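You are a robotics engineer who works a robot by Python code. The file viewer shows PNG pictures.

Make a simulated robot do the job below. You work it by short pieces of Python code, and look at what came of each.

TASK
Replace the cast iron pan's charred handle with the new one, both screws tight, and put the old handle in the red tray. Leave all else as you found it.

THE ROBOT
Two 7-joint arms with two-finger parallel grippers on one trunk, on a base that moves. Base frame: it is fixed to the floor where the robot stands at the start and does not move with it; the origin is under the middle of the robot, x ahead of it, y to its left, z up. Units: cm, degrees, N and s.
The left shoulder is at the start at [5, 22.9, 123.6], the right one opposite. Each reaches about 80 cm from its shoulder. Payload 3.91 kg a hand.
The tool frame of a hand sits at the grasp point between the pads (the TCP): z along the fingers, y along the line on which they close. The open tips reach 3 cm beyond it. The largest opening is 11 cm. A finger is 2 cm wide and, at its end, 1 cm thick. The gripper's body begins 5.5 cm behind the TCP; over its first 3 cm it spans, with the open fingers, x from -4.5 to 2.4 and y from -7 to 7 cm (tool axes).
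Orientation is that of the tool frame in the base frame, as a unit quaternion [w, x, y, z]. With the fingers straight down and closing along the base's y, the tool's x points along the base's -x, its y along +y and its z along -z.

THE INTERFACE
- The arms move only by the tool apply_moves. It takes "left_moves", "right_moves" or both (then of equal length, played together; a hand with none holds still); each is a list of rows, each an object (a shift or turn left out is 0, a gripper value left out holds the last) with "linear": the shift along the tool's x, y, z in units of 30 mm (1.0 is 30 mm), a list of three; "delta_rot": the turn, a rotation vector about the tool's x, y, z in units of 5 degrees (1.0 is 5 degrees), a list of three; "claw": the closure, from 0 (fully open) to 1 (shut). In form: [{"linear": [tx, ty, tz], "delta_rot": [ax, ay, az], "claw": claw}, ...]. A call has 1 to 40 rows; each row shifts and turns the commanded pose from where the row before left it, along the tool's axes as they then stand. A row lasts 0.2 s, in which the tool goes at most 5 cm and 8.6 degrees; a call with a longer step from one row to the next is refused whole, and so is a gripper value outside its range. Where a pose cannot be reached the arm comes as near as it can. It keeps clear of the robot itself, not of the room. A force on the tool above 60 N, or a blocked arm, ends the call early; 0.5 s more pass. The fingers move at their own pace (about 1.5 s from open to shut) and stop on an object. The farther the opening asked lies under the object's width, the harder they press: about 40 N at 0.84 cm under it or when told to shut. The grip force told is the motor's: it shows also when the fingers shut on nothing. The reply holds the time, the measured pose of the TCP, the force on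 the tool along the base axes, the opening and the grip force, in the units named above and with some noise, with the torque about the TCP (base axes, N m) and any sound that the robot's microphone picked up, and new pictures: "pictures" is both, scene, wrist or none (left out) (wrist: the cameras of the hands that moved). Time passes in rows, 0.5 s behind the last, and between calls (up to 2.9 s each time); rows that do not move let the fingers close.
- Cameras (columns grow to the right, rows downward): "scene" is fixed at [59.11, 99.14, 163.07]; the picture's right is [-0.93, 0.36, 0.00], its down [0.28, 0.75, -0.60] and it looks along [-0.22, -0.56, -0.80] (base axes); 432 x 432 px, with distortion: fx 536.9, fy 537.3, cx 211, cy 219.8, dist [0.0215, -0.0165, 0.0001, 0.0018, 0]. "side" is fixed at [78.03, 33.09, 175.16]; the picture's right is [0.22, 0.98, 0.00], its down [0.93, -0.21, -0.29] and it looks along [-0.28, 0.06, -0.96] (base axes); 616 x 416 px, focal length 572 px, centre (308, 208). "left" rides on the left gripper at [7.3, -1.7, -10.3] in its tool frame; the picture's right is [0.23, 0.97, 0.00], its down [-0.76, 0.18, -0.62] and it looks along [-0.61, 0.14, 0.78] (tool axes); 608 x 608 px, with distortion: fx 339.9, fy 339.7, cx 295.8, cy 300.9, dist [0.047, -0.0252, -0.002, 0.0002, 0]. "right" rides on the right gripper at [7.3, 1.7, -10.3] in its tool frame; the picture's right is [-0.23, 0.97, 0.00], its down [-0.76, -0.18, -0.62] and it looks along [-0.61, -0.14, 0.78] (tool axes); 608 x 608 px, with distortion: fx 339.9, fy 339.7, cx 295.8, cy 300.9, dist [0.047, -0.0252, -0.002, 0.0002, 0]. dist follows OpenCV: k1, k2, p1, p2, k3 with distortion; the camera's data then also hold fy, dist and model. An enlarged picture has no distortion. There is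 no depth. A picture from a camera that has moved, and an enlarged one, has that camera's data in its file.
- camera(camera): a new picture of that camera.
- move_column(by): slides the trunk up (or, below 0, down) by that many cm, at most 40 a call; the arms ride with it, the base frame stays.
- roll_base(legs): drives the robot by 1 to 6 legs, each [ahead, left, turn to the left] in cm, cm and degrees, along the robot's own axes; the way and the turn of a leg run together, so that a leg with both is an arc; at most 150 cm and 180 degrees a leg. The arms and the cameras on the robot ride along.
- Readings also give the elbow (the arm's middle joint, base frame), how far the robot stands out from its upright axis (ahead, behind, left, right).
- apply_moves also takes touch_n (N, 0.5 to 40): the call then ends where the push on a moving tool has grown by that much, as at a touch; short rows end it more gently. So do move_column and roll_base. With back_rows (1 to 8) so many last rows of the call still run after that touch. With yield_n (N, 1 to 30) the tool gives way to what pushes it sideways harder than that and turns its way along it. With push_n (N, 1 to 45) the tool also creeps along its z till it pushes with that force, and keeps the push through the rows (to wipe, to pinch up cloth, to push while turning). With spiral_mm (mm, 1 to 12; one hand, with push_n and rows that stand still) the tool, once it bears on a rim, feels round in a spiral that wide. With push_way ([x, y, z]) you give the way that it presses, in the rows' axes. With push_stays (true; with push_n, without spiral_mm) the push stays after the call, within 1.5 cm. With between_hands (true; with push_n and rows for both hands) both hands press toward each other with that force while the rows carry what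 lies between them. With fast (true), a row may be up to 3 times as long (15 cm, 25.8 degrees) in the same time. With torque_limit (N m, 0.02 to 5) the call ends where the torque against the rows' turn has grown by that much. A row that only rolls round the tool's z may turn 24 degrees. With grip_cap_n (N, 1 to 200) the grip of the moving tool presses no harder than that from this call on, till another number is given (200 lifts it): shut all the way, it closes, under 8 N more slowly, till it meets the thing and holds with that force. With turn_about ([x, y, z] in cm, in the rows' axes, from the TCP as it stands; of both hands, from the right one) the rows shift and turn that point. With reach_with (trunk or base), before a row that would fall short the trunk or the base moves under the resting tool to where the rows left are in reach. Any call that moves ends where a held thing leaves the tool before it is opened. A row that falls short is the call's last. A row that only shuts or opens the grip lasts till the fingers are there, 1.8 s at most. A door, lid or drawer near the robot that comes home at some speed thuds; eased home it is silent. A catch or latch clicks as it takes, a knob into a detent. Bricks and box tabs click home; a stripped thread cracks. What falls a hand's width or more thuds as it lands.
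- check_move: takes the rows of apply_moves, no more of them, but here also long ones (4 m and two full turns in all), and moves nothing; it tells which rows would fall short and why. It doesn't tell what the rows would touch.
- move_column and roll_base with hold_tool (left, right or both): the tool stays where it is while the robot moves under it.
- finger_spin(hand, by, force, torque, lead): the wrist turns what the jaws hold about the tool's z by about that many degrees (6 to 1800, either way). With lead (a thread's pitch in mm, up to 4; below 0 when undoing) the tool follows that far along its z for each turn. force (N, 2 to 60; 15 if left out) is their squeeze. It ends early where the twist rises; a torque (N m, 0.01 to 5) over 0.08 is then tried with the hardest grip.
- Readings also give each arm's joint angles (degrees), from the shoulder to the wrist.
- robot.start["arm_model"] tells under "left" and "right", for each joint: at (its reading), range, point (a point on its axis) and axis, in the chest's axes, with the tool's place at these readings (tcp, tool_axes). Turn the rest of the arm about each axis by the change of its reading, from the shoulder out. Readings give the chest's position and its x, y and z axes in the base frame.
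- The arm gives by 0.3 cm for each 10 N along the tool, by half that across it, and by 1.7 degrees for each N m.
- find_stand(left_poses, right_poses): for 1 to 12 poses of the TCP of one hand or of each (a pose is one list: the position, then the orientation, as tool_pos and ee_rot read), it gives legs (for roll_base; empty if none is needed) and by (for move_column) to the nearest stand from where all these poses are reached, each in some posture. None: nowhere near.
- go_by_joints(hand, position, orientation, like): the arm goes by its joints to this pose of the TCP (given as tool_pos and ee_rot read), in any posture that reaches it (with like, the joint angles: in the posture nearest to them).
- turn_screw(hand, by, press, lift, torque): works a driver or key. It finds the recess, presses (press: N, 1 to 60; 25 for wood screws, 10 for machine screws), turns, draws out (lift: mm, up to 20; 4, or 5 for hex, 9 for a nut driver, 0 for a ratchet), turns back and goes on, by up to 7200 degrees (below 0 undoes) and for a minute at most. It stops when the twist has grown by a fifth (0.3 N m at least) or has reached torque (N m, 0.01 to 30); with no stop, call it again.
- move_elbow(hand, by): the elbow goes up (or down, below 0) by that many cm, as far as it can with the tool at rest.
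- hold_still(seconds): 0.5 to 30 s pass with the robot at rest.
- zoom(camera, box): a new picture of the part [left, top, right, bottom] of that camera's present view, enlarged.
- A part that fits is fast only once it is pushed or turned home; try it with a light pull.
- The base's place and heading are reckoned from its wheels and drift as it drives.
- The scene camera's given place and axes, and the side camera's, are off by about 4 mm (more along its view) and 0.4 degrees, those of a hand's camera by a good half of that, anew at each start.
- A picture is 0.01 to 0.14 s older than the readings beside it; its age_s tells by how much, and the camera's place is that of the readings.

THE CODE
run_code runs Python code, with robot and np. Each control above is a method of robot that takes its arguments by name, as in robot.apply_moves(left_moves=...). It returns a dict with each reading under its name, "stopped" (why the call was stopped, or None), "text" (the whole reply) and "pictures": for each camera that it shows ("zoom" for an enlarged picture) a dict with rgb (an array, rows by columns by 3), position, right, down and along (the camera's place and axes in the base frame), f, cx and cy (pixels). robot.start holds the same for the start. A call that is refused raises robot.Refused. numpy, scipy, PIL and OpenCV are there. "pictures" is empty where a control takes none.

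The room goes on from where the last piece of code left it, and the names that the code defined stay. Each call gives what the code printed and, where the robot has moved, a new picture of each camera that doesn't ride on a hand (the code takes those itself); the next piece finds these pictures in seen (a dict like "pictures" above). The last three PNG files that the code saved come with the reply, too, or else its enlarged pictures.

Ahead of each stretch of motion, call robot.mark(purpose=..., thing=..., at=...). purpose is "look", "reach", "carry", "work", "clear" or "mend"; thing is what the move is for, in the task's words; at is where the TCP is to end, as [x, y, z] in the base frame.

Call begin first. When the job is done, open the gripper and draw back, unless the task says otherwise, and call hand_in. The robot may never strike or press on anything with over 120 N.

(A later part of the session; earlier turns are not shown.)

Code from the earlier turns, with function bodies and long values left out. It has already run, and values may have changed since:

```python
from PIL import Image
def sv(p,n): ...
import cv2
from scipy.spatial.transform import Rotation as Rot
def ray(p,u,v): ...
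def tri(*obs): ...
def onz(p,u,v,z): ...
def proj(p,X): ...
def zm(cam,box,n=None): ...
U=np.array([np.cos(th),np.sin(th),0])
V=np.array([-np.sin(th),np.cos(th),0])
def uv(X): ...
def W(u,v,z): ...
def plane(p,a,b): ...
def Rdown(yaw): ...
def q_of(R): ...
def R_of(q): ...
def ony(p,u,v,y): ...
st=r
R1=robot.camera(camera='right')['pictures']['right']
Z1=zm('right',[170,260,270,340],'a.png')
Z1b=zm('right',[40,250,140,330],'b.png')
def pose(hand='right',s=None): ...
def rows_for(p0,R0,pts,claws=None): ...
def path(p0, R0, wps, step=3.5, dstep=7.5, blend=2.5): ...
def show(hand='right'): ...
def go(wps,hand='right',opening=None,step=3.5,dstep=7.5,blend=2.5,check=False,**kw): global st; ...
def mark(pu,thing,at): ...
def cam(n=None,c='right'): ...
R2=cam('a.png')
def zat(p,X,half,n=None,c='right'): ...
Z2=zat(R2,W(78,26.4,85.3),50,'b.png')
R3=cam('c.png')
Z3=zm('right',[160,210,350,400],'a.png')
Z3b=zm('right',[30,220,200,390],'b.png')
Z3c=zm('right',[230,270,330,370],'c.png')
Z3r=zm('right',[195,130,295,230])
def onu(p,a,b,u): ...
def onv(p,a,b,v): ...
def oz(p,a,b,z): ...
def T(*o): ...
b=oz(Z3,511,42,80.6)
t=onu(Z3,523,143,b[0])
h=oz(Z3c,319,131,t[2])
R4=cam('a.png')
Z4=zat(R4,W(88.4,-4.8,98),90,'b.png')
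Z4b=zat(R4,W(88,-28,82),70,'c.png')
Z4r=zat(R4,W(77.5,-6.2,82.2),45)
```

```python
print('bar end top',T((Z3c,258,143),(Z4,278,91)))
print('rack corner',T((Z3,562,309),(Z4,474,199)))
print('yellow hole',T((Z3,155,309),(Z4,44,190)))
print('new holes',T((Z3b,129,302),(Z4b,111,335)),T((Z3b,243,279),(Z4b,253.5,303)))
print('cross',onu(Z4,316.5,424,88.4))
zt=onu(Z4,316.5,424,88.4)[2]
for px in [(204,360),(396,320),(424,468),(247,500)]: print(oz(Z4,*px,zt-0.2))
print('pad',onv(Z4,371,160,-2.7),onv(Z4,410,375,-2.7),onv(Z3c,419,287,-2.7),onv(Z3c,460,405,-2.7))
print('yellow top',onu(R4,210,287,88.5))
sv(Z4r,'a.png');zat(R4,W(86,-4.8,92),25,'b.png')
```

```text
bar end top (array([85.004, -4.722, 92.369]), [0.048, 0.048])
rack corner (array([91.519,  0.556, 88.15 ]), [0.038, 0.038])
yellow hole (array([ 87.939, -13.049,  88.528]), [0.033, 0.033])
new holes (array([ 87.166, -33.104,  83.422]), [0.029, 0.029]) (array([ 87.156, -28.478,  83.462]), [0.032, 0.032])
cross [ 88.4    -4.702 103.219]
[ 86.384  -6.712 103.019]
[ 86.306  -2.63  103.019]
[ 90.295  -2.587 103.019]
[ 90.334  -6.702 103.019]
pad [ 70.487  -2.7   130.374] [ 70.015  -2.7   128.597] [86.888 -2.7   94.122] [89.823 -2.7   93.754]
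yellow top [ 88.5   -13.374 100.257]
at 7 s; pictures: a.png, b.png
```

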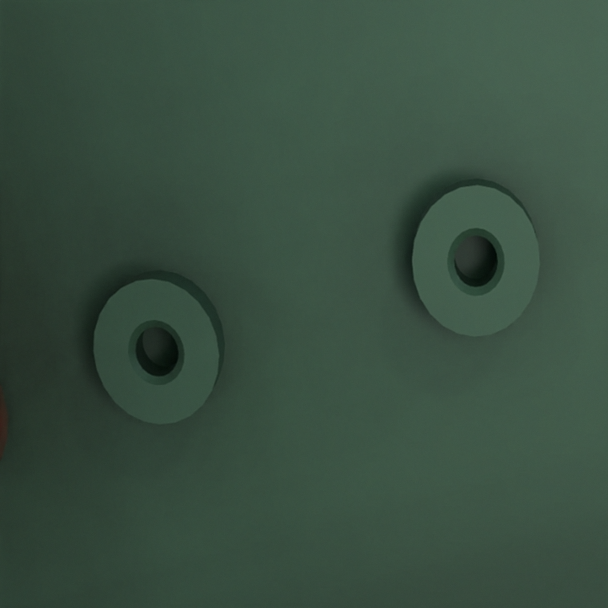

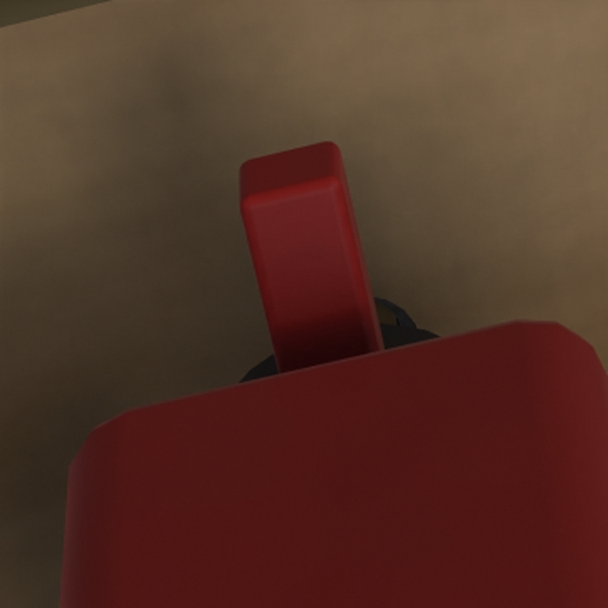

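```python
ps=[cam() for i in range(6)]
for p in ps: print(p['position'],p['along'],p['right'])
print(Z4['position'],Z4['along'],R4['position'],R4['along'])
print(st['right_tool_pos'],st['right_ee_rot'],st['chest position'],st['chest axes'],st['robot x, y, heading'])
p,R=pose();print(R.inv().apply(ps[0]['position']-p),R.inv().apply(ps[0]['along']),R.inv().apply(ps[0]['right']))
print(repr(ps[0]['position'].tolist()),ps[0]['along'].tolist())
```

```text
[ 69.27  25.11 123.37] [ 0.614  0.101 -0.783] [-0.162  0.987  0.001]
[ 69.27  25.11 123.37] [ 0.614  0.101 -0.783] [-0.162  0.987  0.001]
[ 69.27  25.11 123.37] [ 0.614  0.101 -0.783] [-0.162  0.987  0.001]
[ 69.27  25.11 123.37] [ 0.614  0.101 -0.783] [-0.162  0.987  0.001]
[ 69.27  25.11 123.37] [ 0.614  0.101 -0.783] [-0.162  0.987  0.001]
[ 69.27  25.11 123.37] [ 0.614  0.101 -0.783] [-0.162  0.987  0.001]
[ 69.27  25.11 123.37] [ 0.614  0.101 -0.783] [ 69.27  25.11 123.37] [ 0.614  0.101 -0.783]
[76.68, 26.3, 112.96] [-0.002, -0.194, 0.981, 0.0] [20.52, 26.69, 123.46] [[0.7941, 0.6078, 0.0], [-0.6078, 0.7941, 0.0], [0.0, 0.0, 1.0]] [20.91, 26.32, 37.4]
[  7.346   1.728 -10.38 ] [-0.609 -0.141  0.781] [-0.226  0.974 -0.001]
[69.27, 25.11, 123.37] [0.6135, 0.101, -0.7833]
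at 7 s; pictures: none, as the robot has not moved
```

```python
LOG=[]
def Rc(p):
    M=np.array([p['right'],p['down'],p['along']]).T; return Rot.from_matrix(M)
def logpair(s,p):
    t,R=pose('right',s);LOG.append((R.inv().apply(p['position']-t),R.inv()*Rc(p)))
logpair(robot.start,robot.start['pictures']['right']);logpair(st,R4)
logpair({'right_tool_pos':[48.02,58.1,98.13],'right_ee_rot':[-0.001,-0.322,0.947,-0.002]},R1)
def ext(): return np.mean([l[0] for l in LOG],0),Rot.concatenate([l[1] for l in LOG]).mean()
def tool_of(p):
    te,Re=ext();R=Rc(p)*Re.inv();return p['position']-R.apply(te),R
def fine(p):
    t,R=tool_of(p);zz=R.apply([0,0,1]);xx=R.apply([-1,0,0])
    print('fine',uv(t),'yaw %.2f'%np.degrees(np.arctan2(xx@V,xx@U)),'lean',np.degrees(uv(zz)[:2]).round(2))
CUR=R4
def after(n=None):
    global CUR
    CUR=cam(n);logpair(st,CUR);show();fine(CUR);return CUR
def gor(wps,opening=None,step=3.5,dstep=7.5,blend=2.5,check=False,n=None,extra=[],**kw):
    global st
    p0,R0=tool_of(cam());pts=path(p0,R0,wps,step,dstep,blend)
    cl=None if opening is None else [1-opening/11]*len(pts)
    rows=rows_for(p0,R0,pts,cl)+extra
    if check:
        print(len(rows),robot.check_move(right_moves=rows)['text']);return
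    st=robot.apply_moves(right_moves=rows,**kw);return after(n)
mark('reach','screwdriver',W(88.1,-4.65,100))
gor([(W(88.1,-4.65,109),Rdown(0)),(W(88.1,-4.65,99),Rdown(0))],check=True)
R5=gor([(W(88.1,-4.65,109),Rdown(0))],opening=6.5,n='a.png')
Z5=zat(R5,W(88.1,-4.65,100),90,'b.png');Z5b=zat(R5,W(87.5,-28,83),80,'c.png')
for l in LOG: print(l[0],l[1].as_rotvec(degrees=True))
```

```text
6 every row is in reach
t 8.1 stop None | uvz [ 88.359  -4.605 108.83 ] yaw -0.1 lean [0. 0.] F [-0.2  0.5  0. ] M [0.0, 0.0, -0.03] open 6.5 grip 0.0 J [110.9, 55.0, -113.2, 82.3, -77.5, 85.9, -140.0] elb [ 64. -22. 129.]
fine [ 88.264  -4.559 108.899] yaw -0.12 lean [-0.04  0.04]
Traceback (most recent call last):
  File "code15", line 30, in <module>
    Z5=zat(R5,W(88.1,-4.65,100),90,'b.png');Z5b=zat(R5,W(87.5,-28,83),80,'c.png')
                                                ~~~^^^^^^^^^^^^^^^^^^^^^^^^^^^^^^
  File "code9", line 6, in zat
    u,v=proj(p,X);return zm(c,[u-half,v-half,u+half,v+half],n)
                         ~~^^^^^^^^^^^^^^^^^^^^^^^^^^^^^^^^^^^
  File "code3", line 28, in zm
    p=robot.zoom(camera=cam,box=[float(b) for b in box])['pictures']['zoom']
      ~~~~~~~~~~^^^^^^^^^^^^^^^^^^^^^^^^^^^^^^^^^^^^^^^^
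Refused: -6.3892436730493785 is not a number from 0 to 608
at 8 s; pictures: scene, side, a.png, b.png
```

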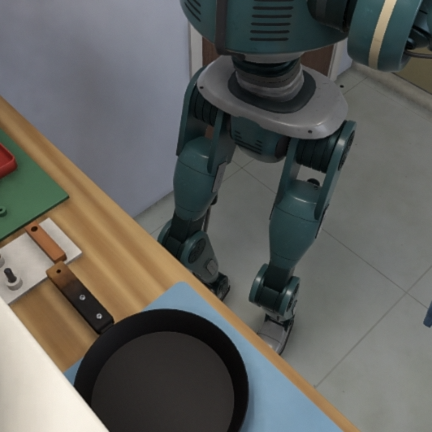

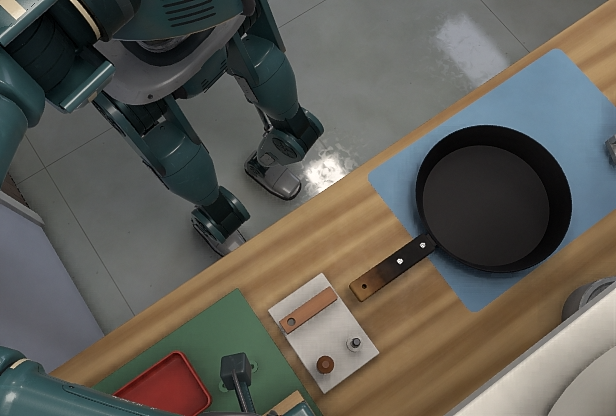

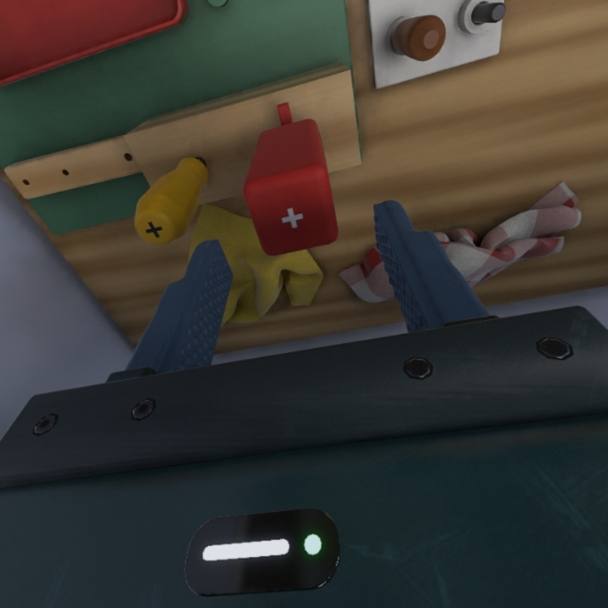

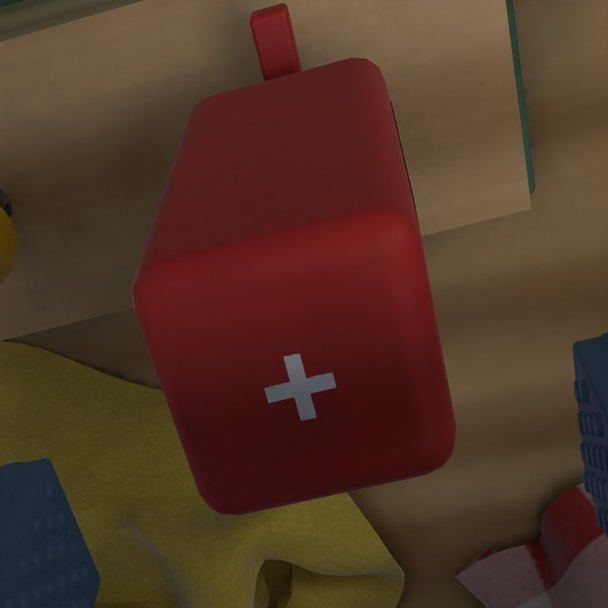

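```python
def zat(p,X,half,n=None,c='right'):
    H,Wd=p['rgb'].shape[:2];u,v=proj(p,X);hx=half*Wd/H
    u=min(max(u,hx),Wd-hx);v=min(max(v,half),H-half)
    return zm(c,[u-hx,v-half,u+hx,v+half],n)
Z5b=zat(R5,W(87.5,-28,83),80,'c.png')
print('cross',T((Z4,316.5,424),(Z5,300,387)))
print('rack corner',T((Z3,562,309),(Z4,474,199),(Z5,530,209)))
print('bar',T((Z3c,258,143),(Z4,278,91),(Z5,270,13)))
print('yellow',T((R4,210,287),(R5,153.5,229)))
zt=T((Z4,316.5,424),(Z5,300,387))[0][2]
print([oz(Z5,*px,zt) for px in [(266,395),(335,379),(291,355),(308,419)]])
print([oz(Z5,*px,zt-0.3) for px in [(137,315),(200,495),(420,240),(455,425),(240,514),(425,473)]])
print('ring1',T((Z3r,444,268),(Z4r,476,261)),'ring2',T((Z3r,164,340.5),(Z4r,156.5,352)))
```

```text
cross (array([ 87.797,  -4.619, 104.042]), [0.0, 0.0])
rack corner (array([91.467,  0.562, 88.223]), [0.045, 0.037, 0.018])
bar (array([84.901, -4.671, 92.54 ]), [0.066, 0.06, 0.052])
yellow (array([ 88.004, -13.013, 101.021]), [0.007, 0.007])
[array([ 87.804,  -5.118, 104.042]), array([ 87.793,  -4.11 , 104.042]), array([ 87.305,  -4.628, 104.042]), array([ 88.304,  -4.623, 104.042])]
[array([ 86.373,  -6.6  , 103.742]), array([ 89.311,  -6.574, 103.742]), array([ 86.262,  -2.605, 103.742]), array([ 89.044,  -2.568, 103.742]), array([ 89.779,  -6.065, 103.742]), array([ 89.732,  -3.135, 103.742])]
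ring1 (array([77.504, -3.578, 82.588]), [0.04, 0.04]) ring2 (array([77.58 , -8.541, 82.557]), [0.031, 0.031])
at 8 s; pictures: c.png
```

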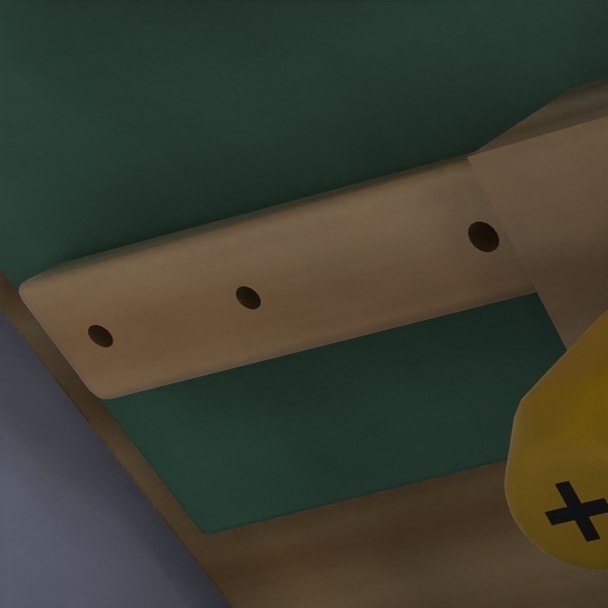

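```python
def grip(opening,n=None,**kw):
    global st
    st=robot.apply_moves(right_moves=[{'claw':float(1-opening/11)}],**kw);return after(n)
mark('reach','screwdriver',W(87.85,-4.62,100))
R6=gor([(W(87.85,-4.62,105),Rdown(0.4)),(W(87.85,-4.62,100),Rdown(0.4))],step=2.5,n='a.png')
R7=grip(0,'b.png')
Z7=zat(R7,W(87.9,-4.65,89),50,'c.png')
```

```text
t 9.3 stop None | uvz [87.888 -4.943 99.76 ] yaw 0.5 lean [ 0.2  -0.16] F [0.4 0.  0.7] M [0.02, -0.01, 0.0] open 6.5 grip 0.0 J [102.1, 55.3, -116.8, 83.5, -81.1, 74.2, -139.6] elb [ 65. -22. 127.]
fine [87.869 -4.958 99.78 ] yaw 0.38 lean [-0.05 -0.14]
t 10.7 stop None | uvz [87.892 -4.934 99.76 ] yaw 0.5 lean [ 0.11 -0.02] F [ 0.3  0.1 -0.4] M [-0.01, 0.02, -0.01] open 4.17 grip 39.3 J [102.1, 55.3, -116.8, 83.5, -81.0, 74.1, -139.6] elb [ 65. -22. 127.]
fine [87.871 -4.94  99.779] yaw 0.40 lean [ 0.01 -0.07]
at 11 s; pictures: scene, side, a.png, b.png, c.png
```

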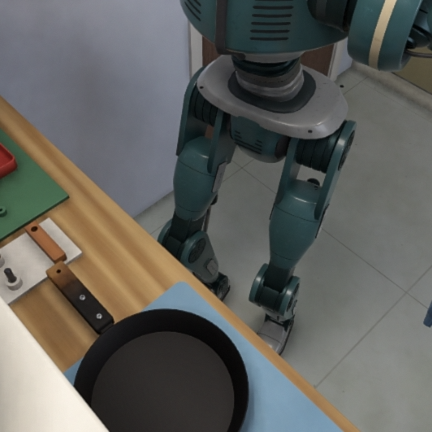

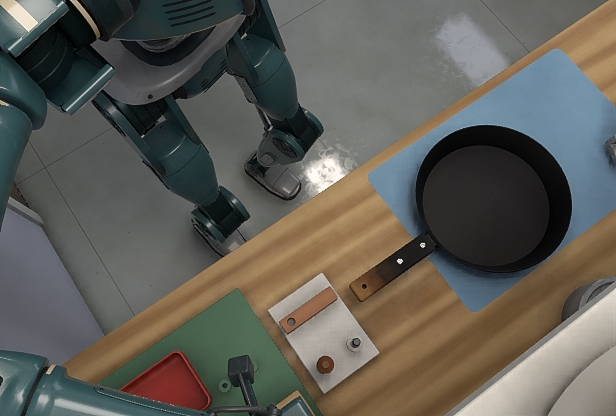

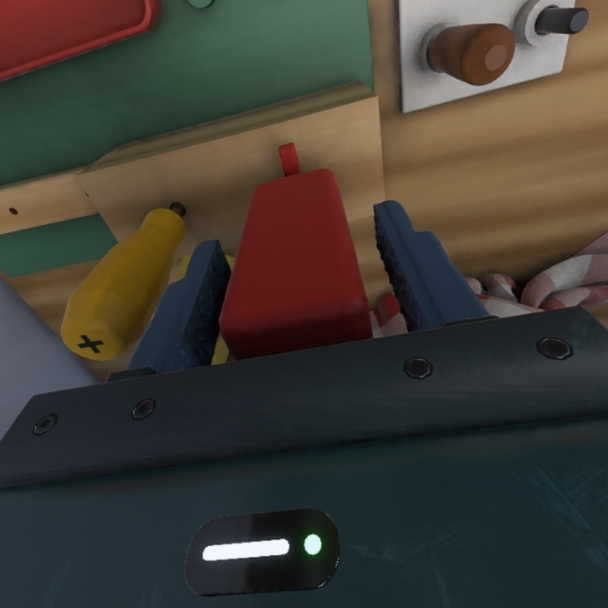

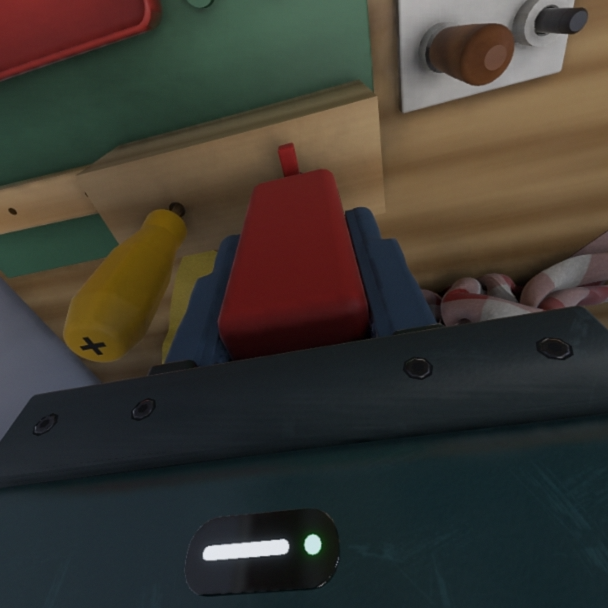

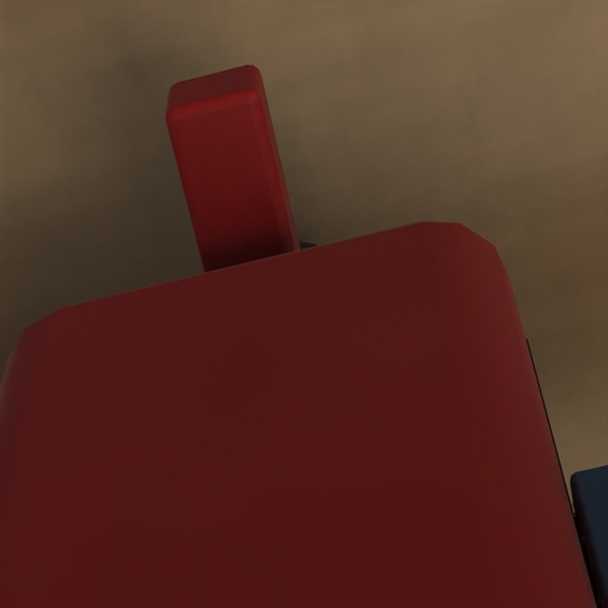

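```python
PG=tool_of(R7)
print('knob',T((R3,379,240),(R4,412,142),(R5,432,38)))
mark('carry','screwdriver',W(77.8,24.5,106.5))
wps=[(PG[0]+[0,0,10],PG[1]),(W(78.5,0,109.5),Rdown(0)),(W(77.8,24.5,107),Rdown(0))]
gor(wps,check=True,blend=1.5)
R8=gor(wps,blend=1.5,n='a.png')
Z8=zat(R8,W(77.8,24.7,88),50,'b.png')
Sc8=cam(c='scene');C8=zat(Sc8,W(78,24,92),60,'c.png','scene')
```

```text
knob (array([83.996,  6.032, 88.886]), [0.322, 0.242, 0.207])
13 every row is in reach
t 13.9 stop None | uvz [ 77.845  24.471 107.07 ] yaw -0.1 lean [ 0.11 -0.02] F [-0.1  0.  -3.1] M [-0.01, 0.03, -0.02] open 4.17 grip 40.2 J [106.6, 19.0, -108.8, 86.1, -73.3, 78.4, -101.7] elb [ 70.  -4. 132.]
fine [ 77.937  24.5   107.207] yaw -0.04 lean [ 0.09 -0.08]
at 14 s; pictures: scene, side, a.png, b.png, c.png
```

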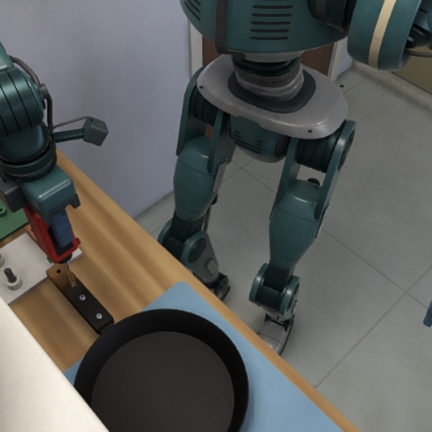

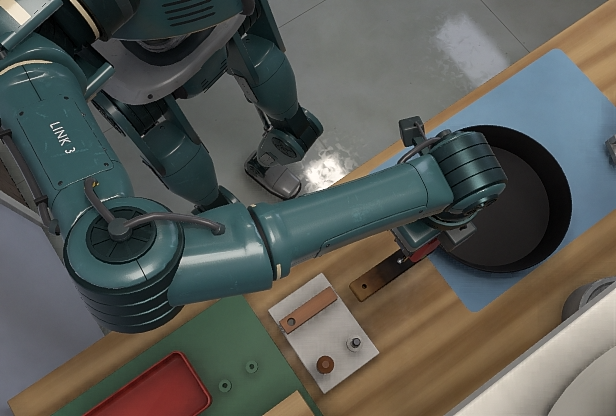

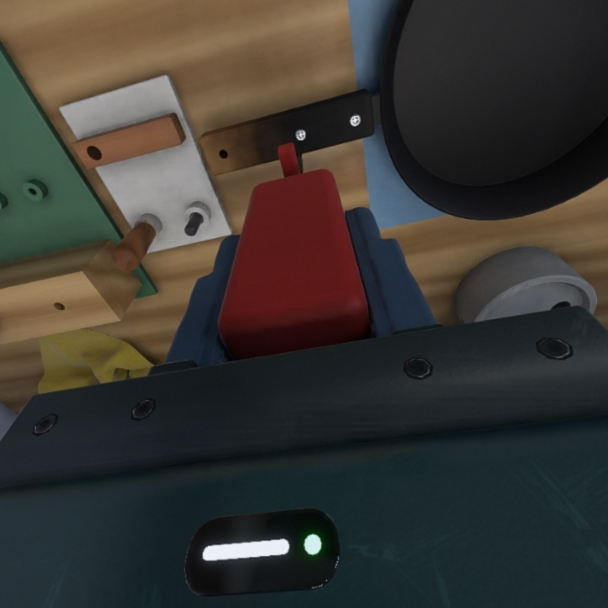

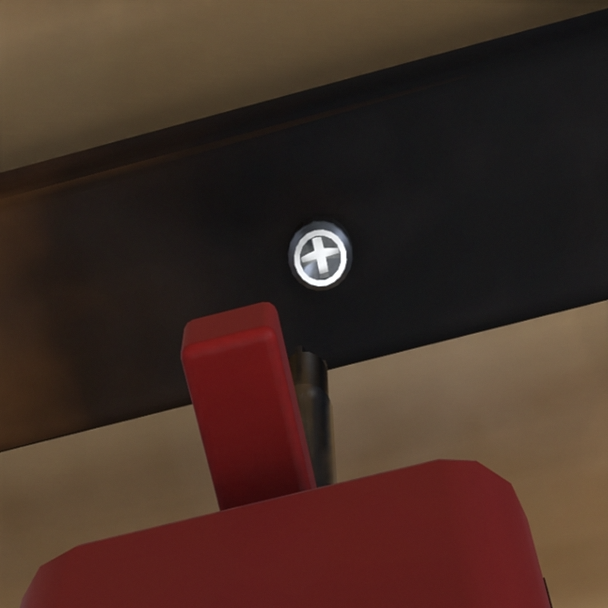

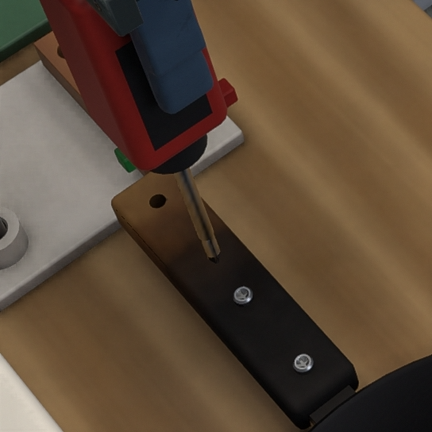

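```python
Sd8=cam(c='side')
C8=zat(Sc8,W(78,24,89),36,None,'scene');D8=zat(Sd8,W(78,25,88.5),32,None,'side')
def big(p,n,g=0.7,s=2):
    im=(255*(p['rgb']/255.)**g).astype(np.uint8);Image.fromarray(cv2.resize(im,None,fx=s,fy=s,interpolation=cv2.INTER_CUBIC)).save(n)
big(C8,'a.png');big(D8,'b.png')
C8b=zat(Sc8,W(78,24,99),36,None,'scene');big(C8b,'c.png')
Z8=zat(R8,W(77.8,26.5,87),50)
```

```text
at 14 s; pictures: a.png, b.png, c.png
```

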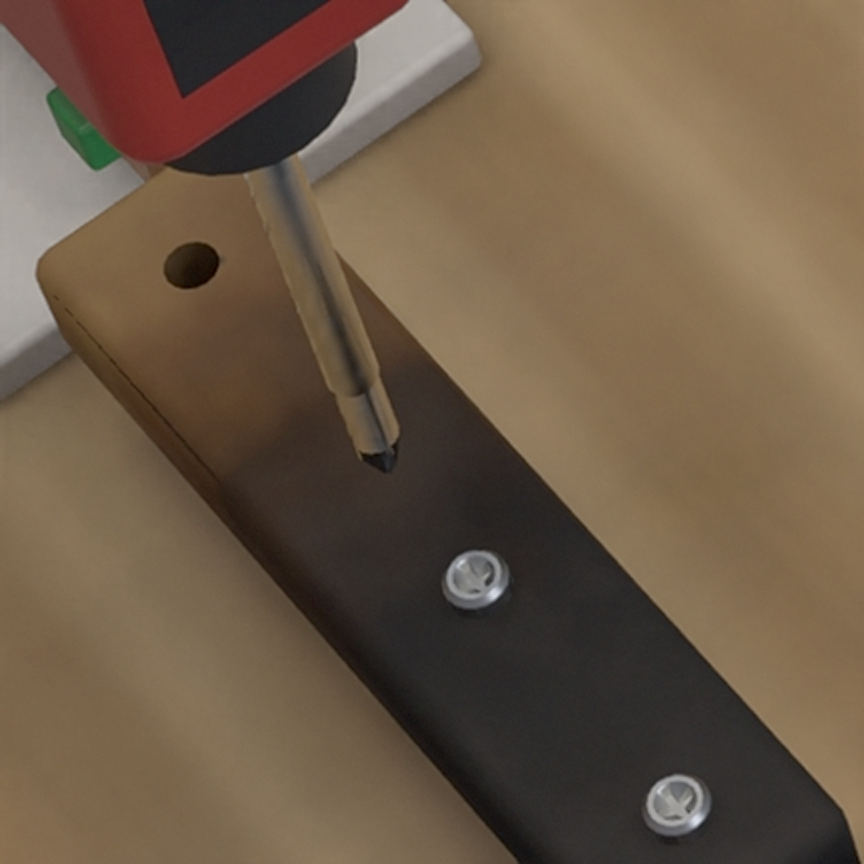

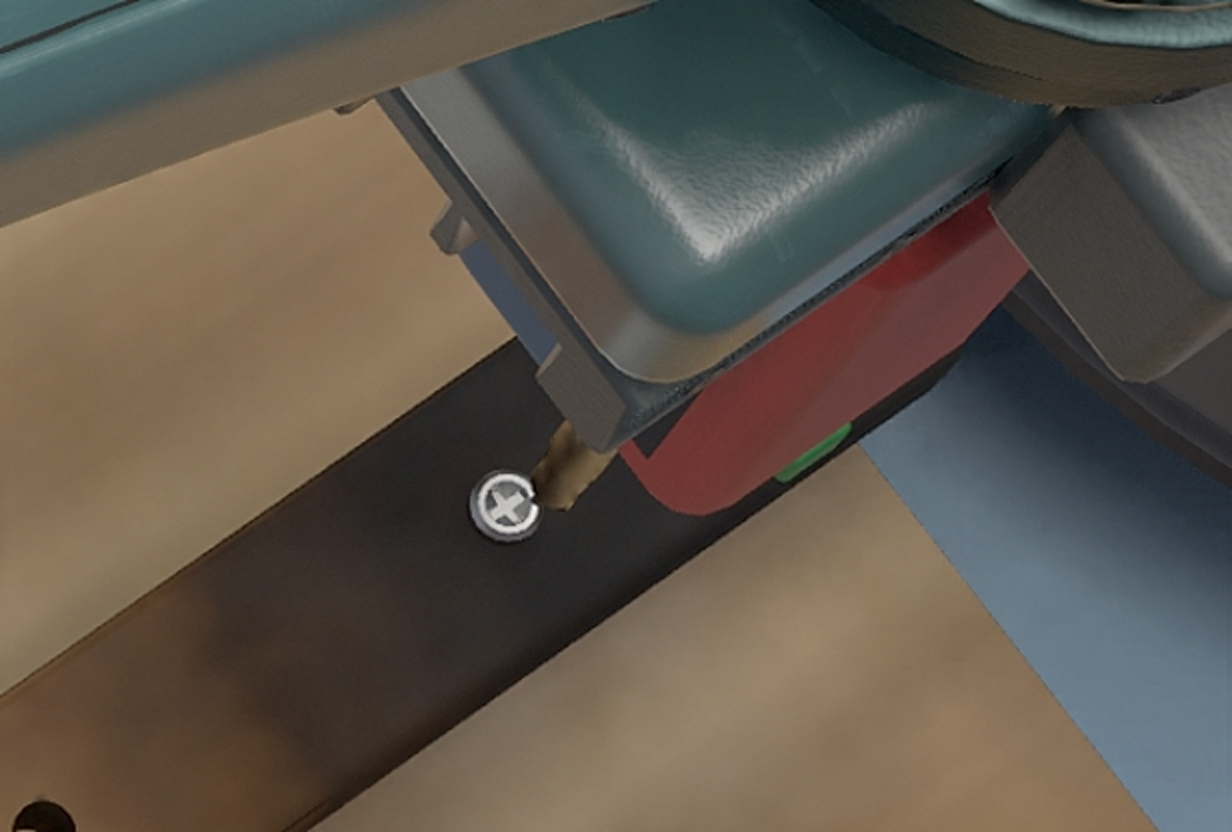

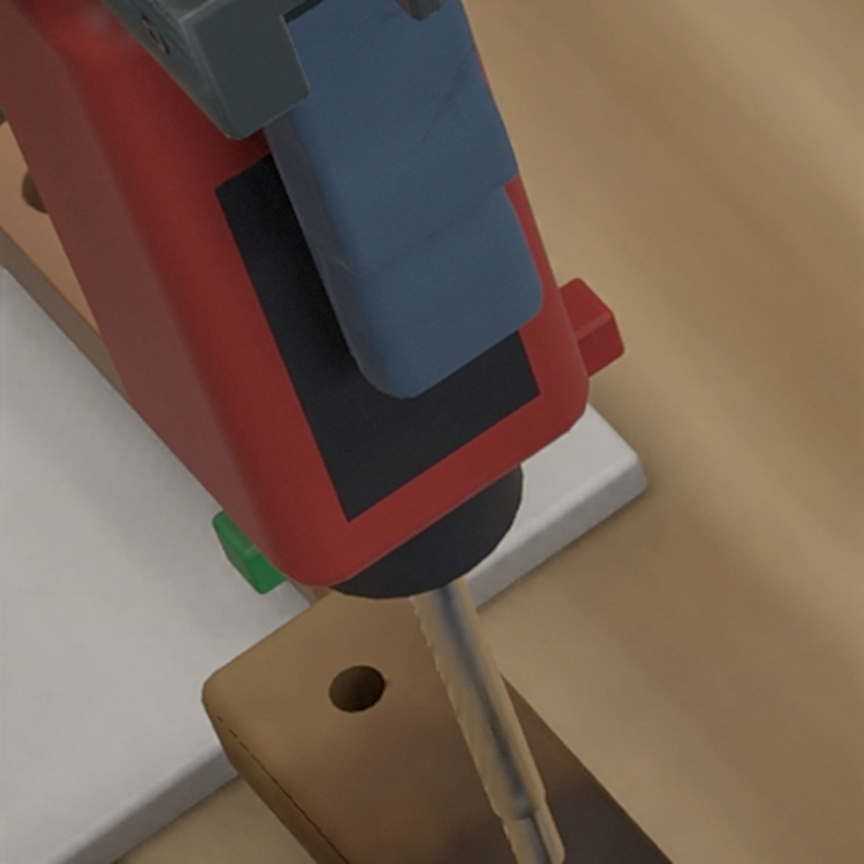

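```python
Z8t=zm('right',[276,120,326,170]);big(Z8t,'a.png',0.6,1.5);big(Z8,'b.png',0.7,1.5)
def reg(p,px,X):
    # copy of camera p shifted so that pixel px looks at X
    o,d=ray(p,*px);e=(X-o)-d*((X-o)@d);q=dict(p);q['position']=o+e;return q
s2f=tri((C8,476/2,574/2),(D8,508/2,505/2));print(uv(s2f[0]),s2f[1])
Cq=reg(C8,(238,287),s2f[0]);Dq=reg(D8,(254,252.5),s2f[0])
print('tip',T((Cq,387/2,472/2),(Dq,535/2,502/2)))
Cb=dict(C8b);Cb['position']=Cq['position']
for nm,px,v in [('pad',(347,521),25.9),('pad',(539,391),25.9),('redtop',(611,313),24.2),('redbot',(624,348),24.2),('greentop',(245,553),24.2),('greenbot',(261,593),24.2),('shaft',(441,590),23.8)]: print(nm,onv(Cb,px[0]/2,px[1]/2,v))
```

```text
[78.016 24.05  85.402] [0.129, 0.129]
tip (array([78.44 , 23.623, 88.199]), [0.057, 0.057])
pad [ 79.734  25.9   101.136]
pad [ 77.107  25.9   101.148]
redtop [75.375 24.2   99.257]
redbot [75.362 24.2   98.501]
greentop [80.51  24.2   99.351]
greenbot [80.528 24.2   98.499]
shaft [78.415 23.8   95.845]
at 14 s; pictures: a.png, b.png
```

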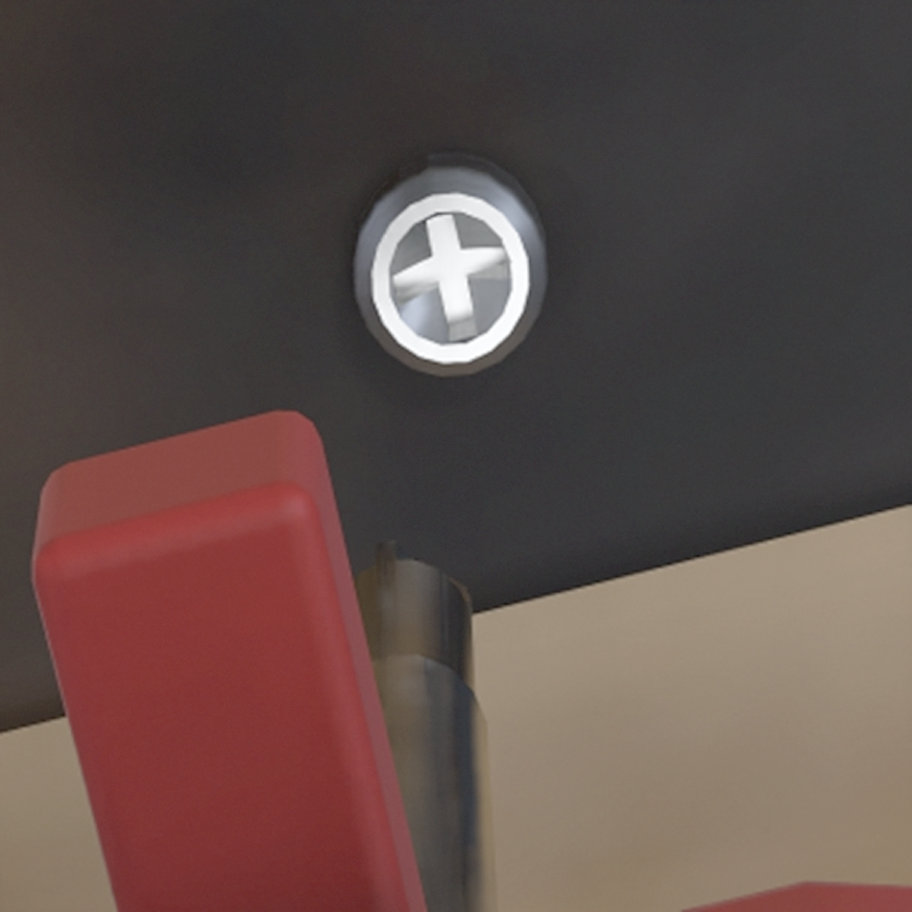

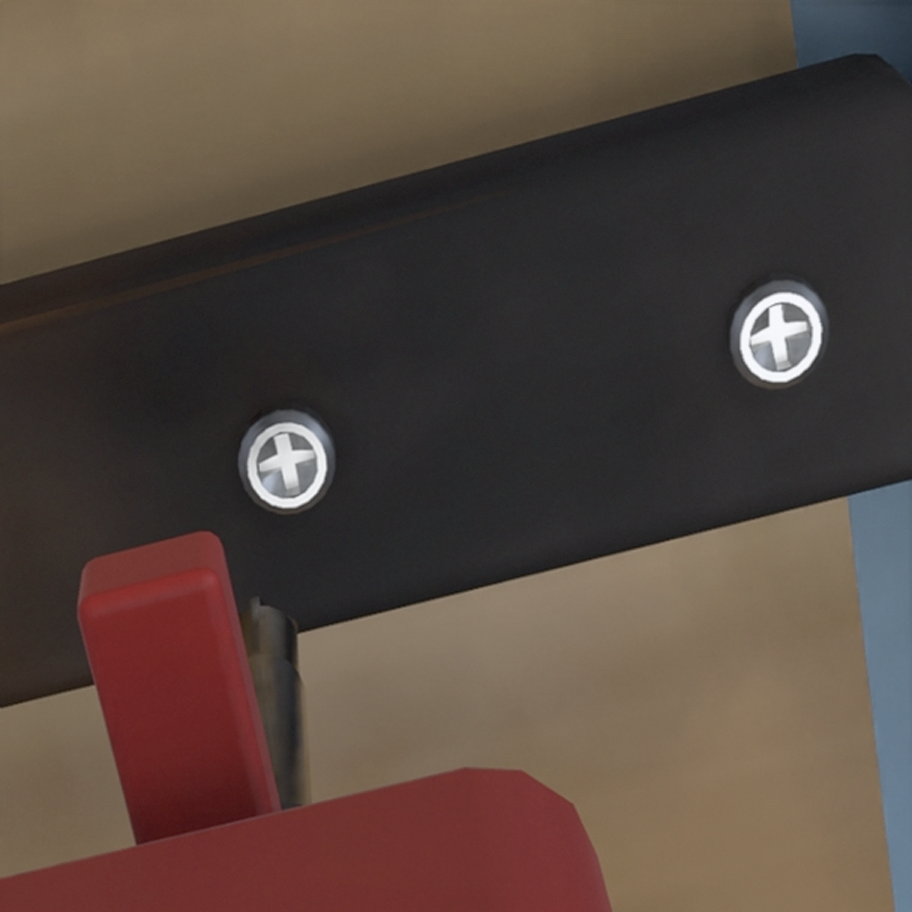

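```python
print('s2 hand',T((Z2,196,315),(Z8t,450/1.5,278/1.5)),'s1',T((Z1,279,355),(Z2,513,299),(Z8,780/1.5,337/1.5)))
s2h=onz(Z8t,450/1.5,278/1.5,86.0);print(uv(s2h))
off=tri((Cq,387/2,472/2),(Dq,535/2,502/2))[0]-s2f[0]
print('tip px in hand zoom',proj(Z8t,s2h+off)*1.5)
t8,Rr8=tool_of(R8)
TIP=Rr8.inv().apply(s2h+off-t8);print('tip in tool (camera-consistent)',TIP)
def tcp_for(tipX,R): return tipX-R.apply(TIP)
tgt=tcp_for(s2h+[0,0,0.65],Rdown(0));print(uv(tgt))
mark('reach','screw',tgt)
R9=gor([(tgt,Rdown(0))],step=1.2)
def views(Xf,half=20):
    global Cn,Dn,Hn
    Cn=zat(Sc8,Xf,half*1.2,None,'scene');Dn=zat(Sd8,Xf,half,None,'side');Hn=zm('right',[276,120,326,170])
    big(Cn,'a.png');big(Dn,'b.png',s=2);big(Hn,'c.png',0.6,1.5)
views(s2f[0]+[0,0,1])
```

```text
s2 hand (array([77.882, 24.855, 85.622]), [0.083, 0.083]) s1 (array([77.77 , 29.461, 85.94 ]), [0.075, 0.138, 0.12])
[77.774 24.951 86.   ]
tip px in hand zoom [383.161 562.802]
tip in tool (camera-consistent) [-0.231  0.05  18.411]
[ 77.543  24.901 105.061]
t 14.7 stop None | uvz [ 77.481  24.877 104.86 ] yaw -0.1 lean [ 0.11 -0.02] F [ 0.6 -0.1 -3.6] M [0.02, -0.01, -0.01] open 4.17 grip 39.5 J [104.5, 18.1, -109.7, 86.4, -75.0, 76.3, -100.4] elb [ 70.  -4. 130.]
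fine [ 77.537  24.708 104.88 ] yaw -0.07 lean [ 0.14 -0.05]
at 15 s; pictures: scene, side, a.png, b.png, c.png
```

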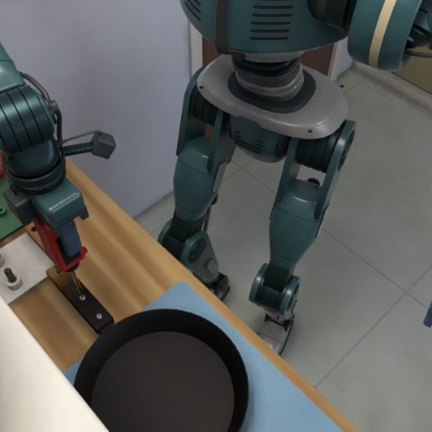

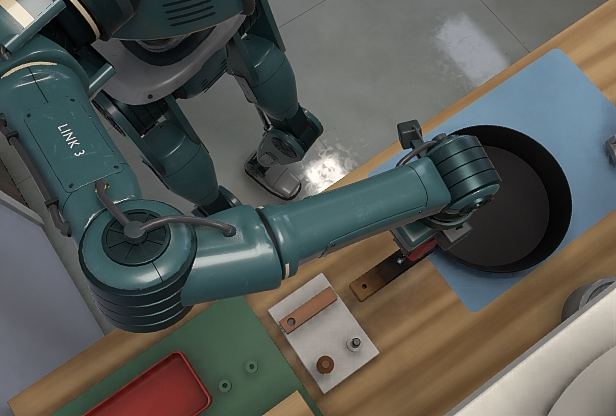

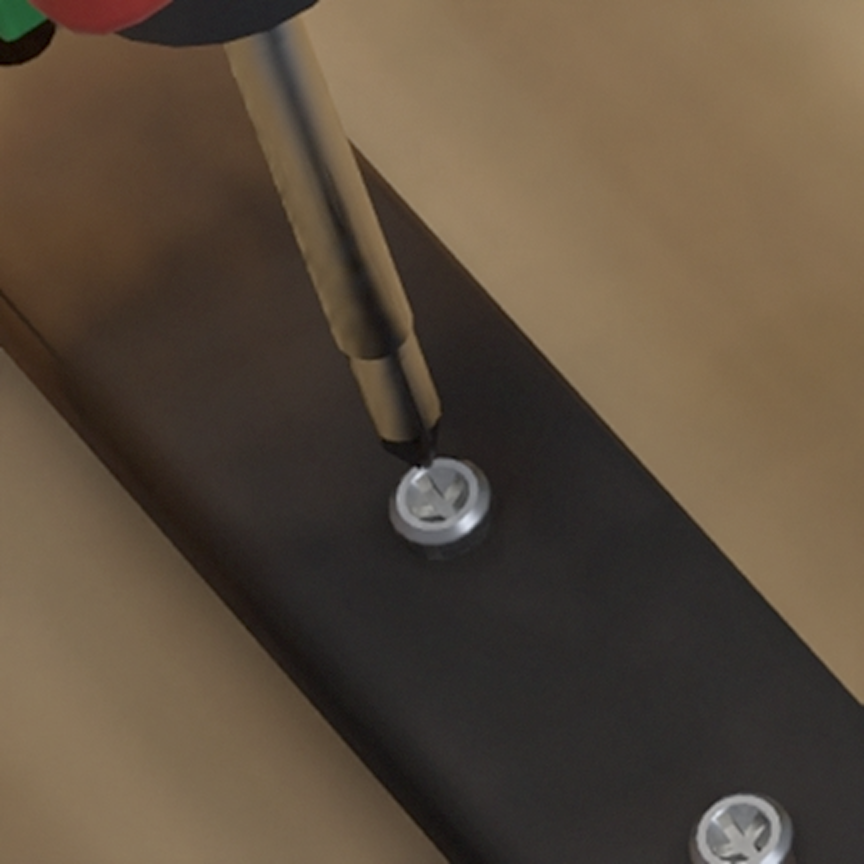

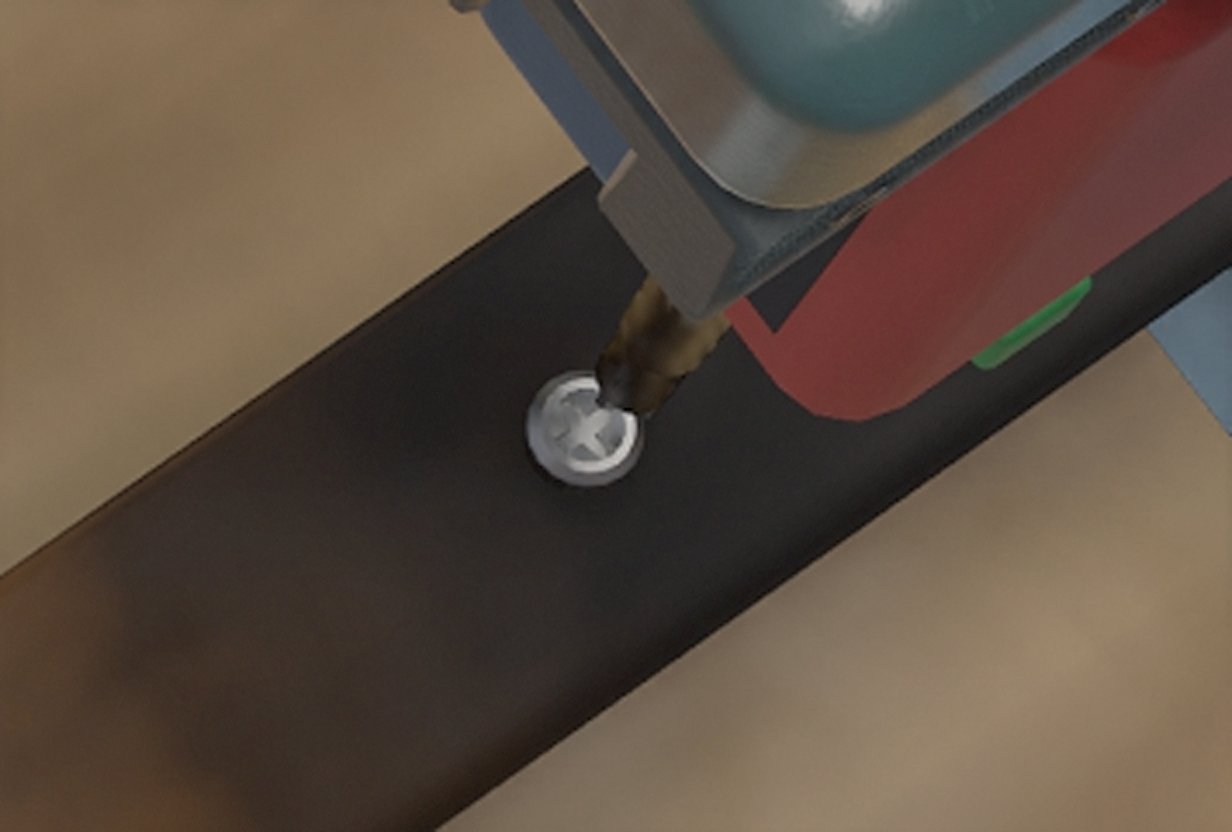

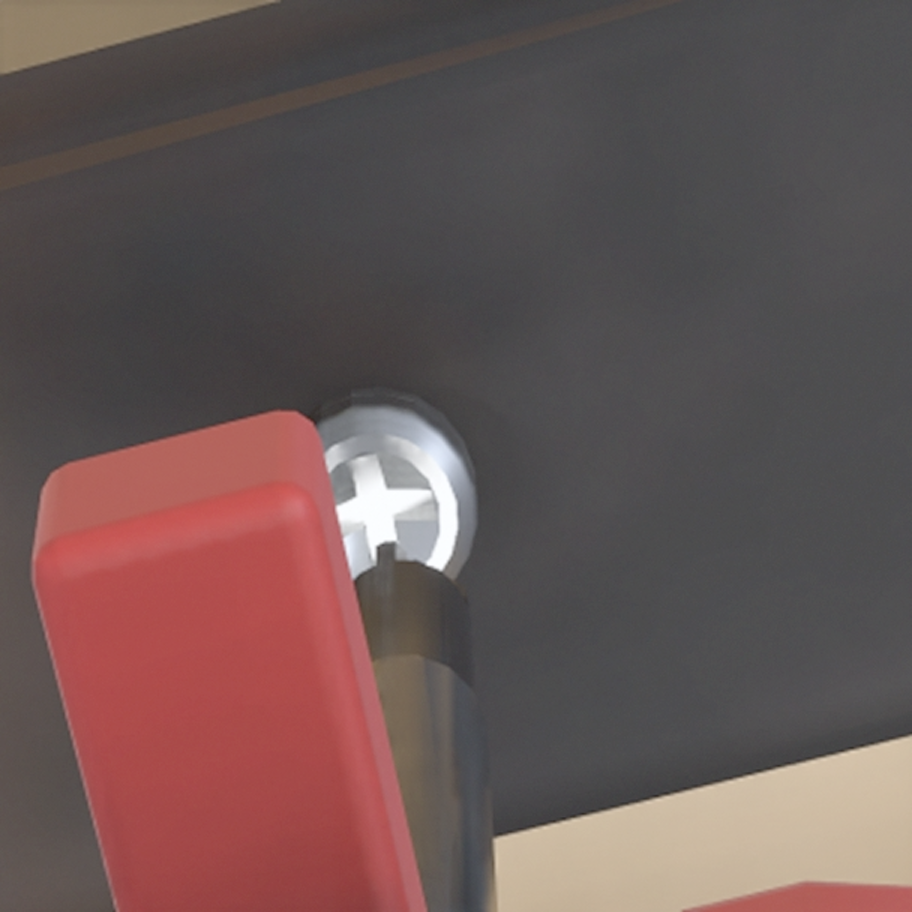

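```python
print(uv(tri((reg(Cn,(436/2,493/2),s2f[0]),427/2,467/2),(reg(Dn,(591/2,427/2),s2f[0]),602/2,404/2))[0]-s2f[0]))
print('s2 by hand cam now',oz(Hn,383/1.5,522/1.5,86.0))
mark('work','screw',tgt)
st=robot.turn_screw(hand='right',by=-5400,press=12,lift=4);print(st['text'])
after();views(s2f[0]+[0,0,1])
```

```text
[-0.026  0.039  0.533]
s2 by hand cam now [77.776 24.728 86.   ]
t: 34.7
left_tool_pos: [16.58, 84.15, 101.11]
left_ee_rot: [0.0, -0.32, 0.947, 0.0]
left_wrist_force: [-0.1, -0.5, -0.1]
left_moment: [0.01, 0.01, 0.01]
left_opening: 11.0
left_grip_force: 0.2
left_joint angles: [-42.3, 76.9, 43.0, 113.1, 81.1, -93.8, 13.9]
left_elbow: [-10.04, 70.5, 118.4]
right_tool_pos: [62.86, 52.17, 103.84]
right_ee_rot: [-0.008, -0.208, 0.978, -0.005]
right_wrist_force: [-0.1, 0.8, -6.2]
right_moment: [-0.01, 0.01, 0.11]
right_opening: 4.17
right_grip_force: 39.9
right_joint angles: [102.6, 17.8, -109.3, 84.7, -75.3, 76.7, -103.7]
right_elbow: [66.42, 23.39, 129.7]
trunk travel left (down, up): [-45.6, 4.7]
robot x, y, heading: [20.91, 26.32, 37.4]
stands out: [54.2, 29.5, 59.4, 37.4]
chest position: [20.59, 26.76, 123.62]
chest axes: [[0.7941, 0.6078, -0.0005], [-0.6078, 0.7941, 0.0], [0.0004, 0.0003, 1.0]]
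heard: click, click
turned: 0.0
stopped: the twist has grown
t 34.7 stop the twist has grown | uvz [ 77.826  24.823 103.84 ] yaw 2.0 lean [-1.   -0.41] F [ 0.2  0.8 -6.2] M [-0.01, 0.01, 0.11] open 4.17 grip 39.9 J [102.6, 17.8, -109.3, 84.7, -75.3, 76.7, -103.7] elb [ 70.  -3. 130.]
fine [ 77.873  24.846 103.927] yaw 2.08 lean [-1.06 -0.45]
at 35 s; pictures: scene, side, a.png, b.png, c.png
```

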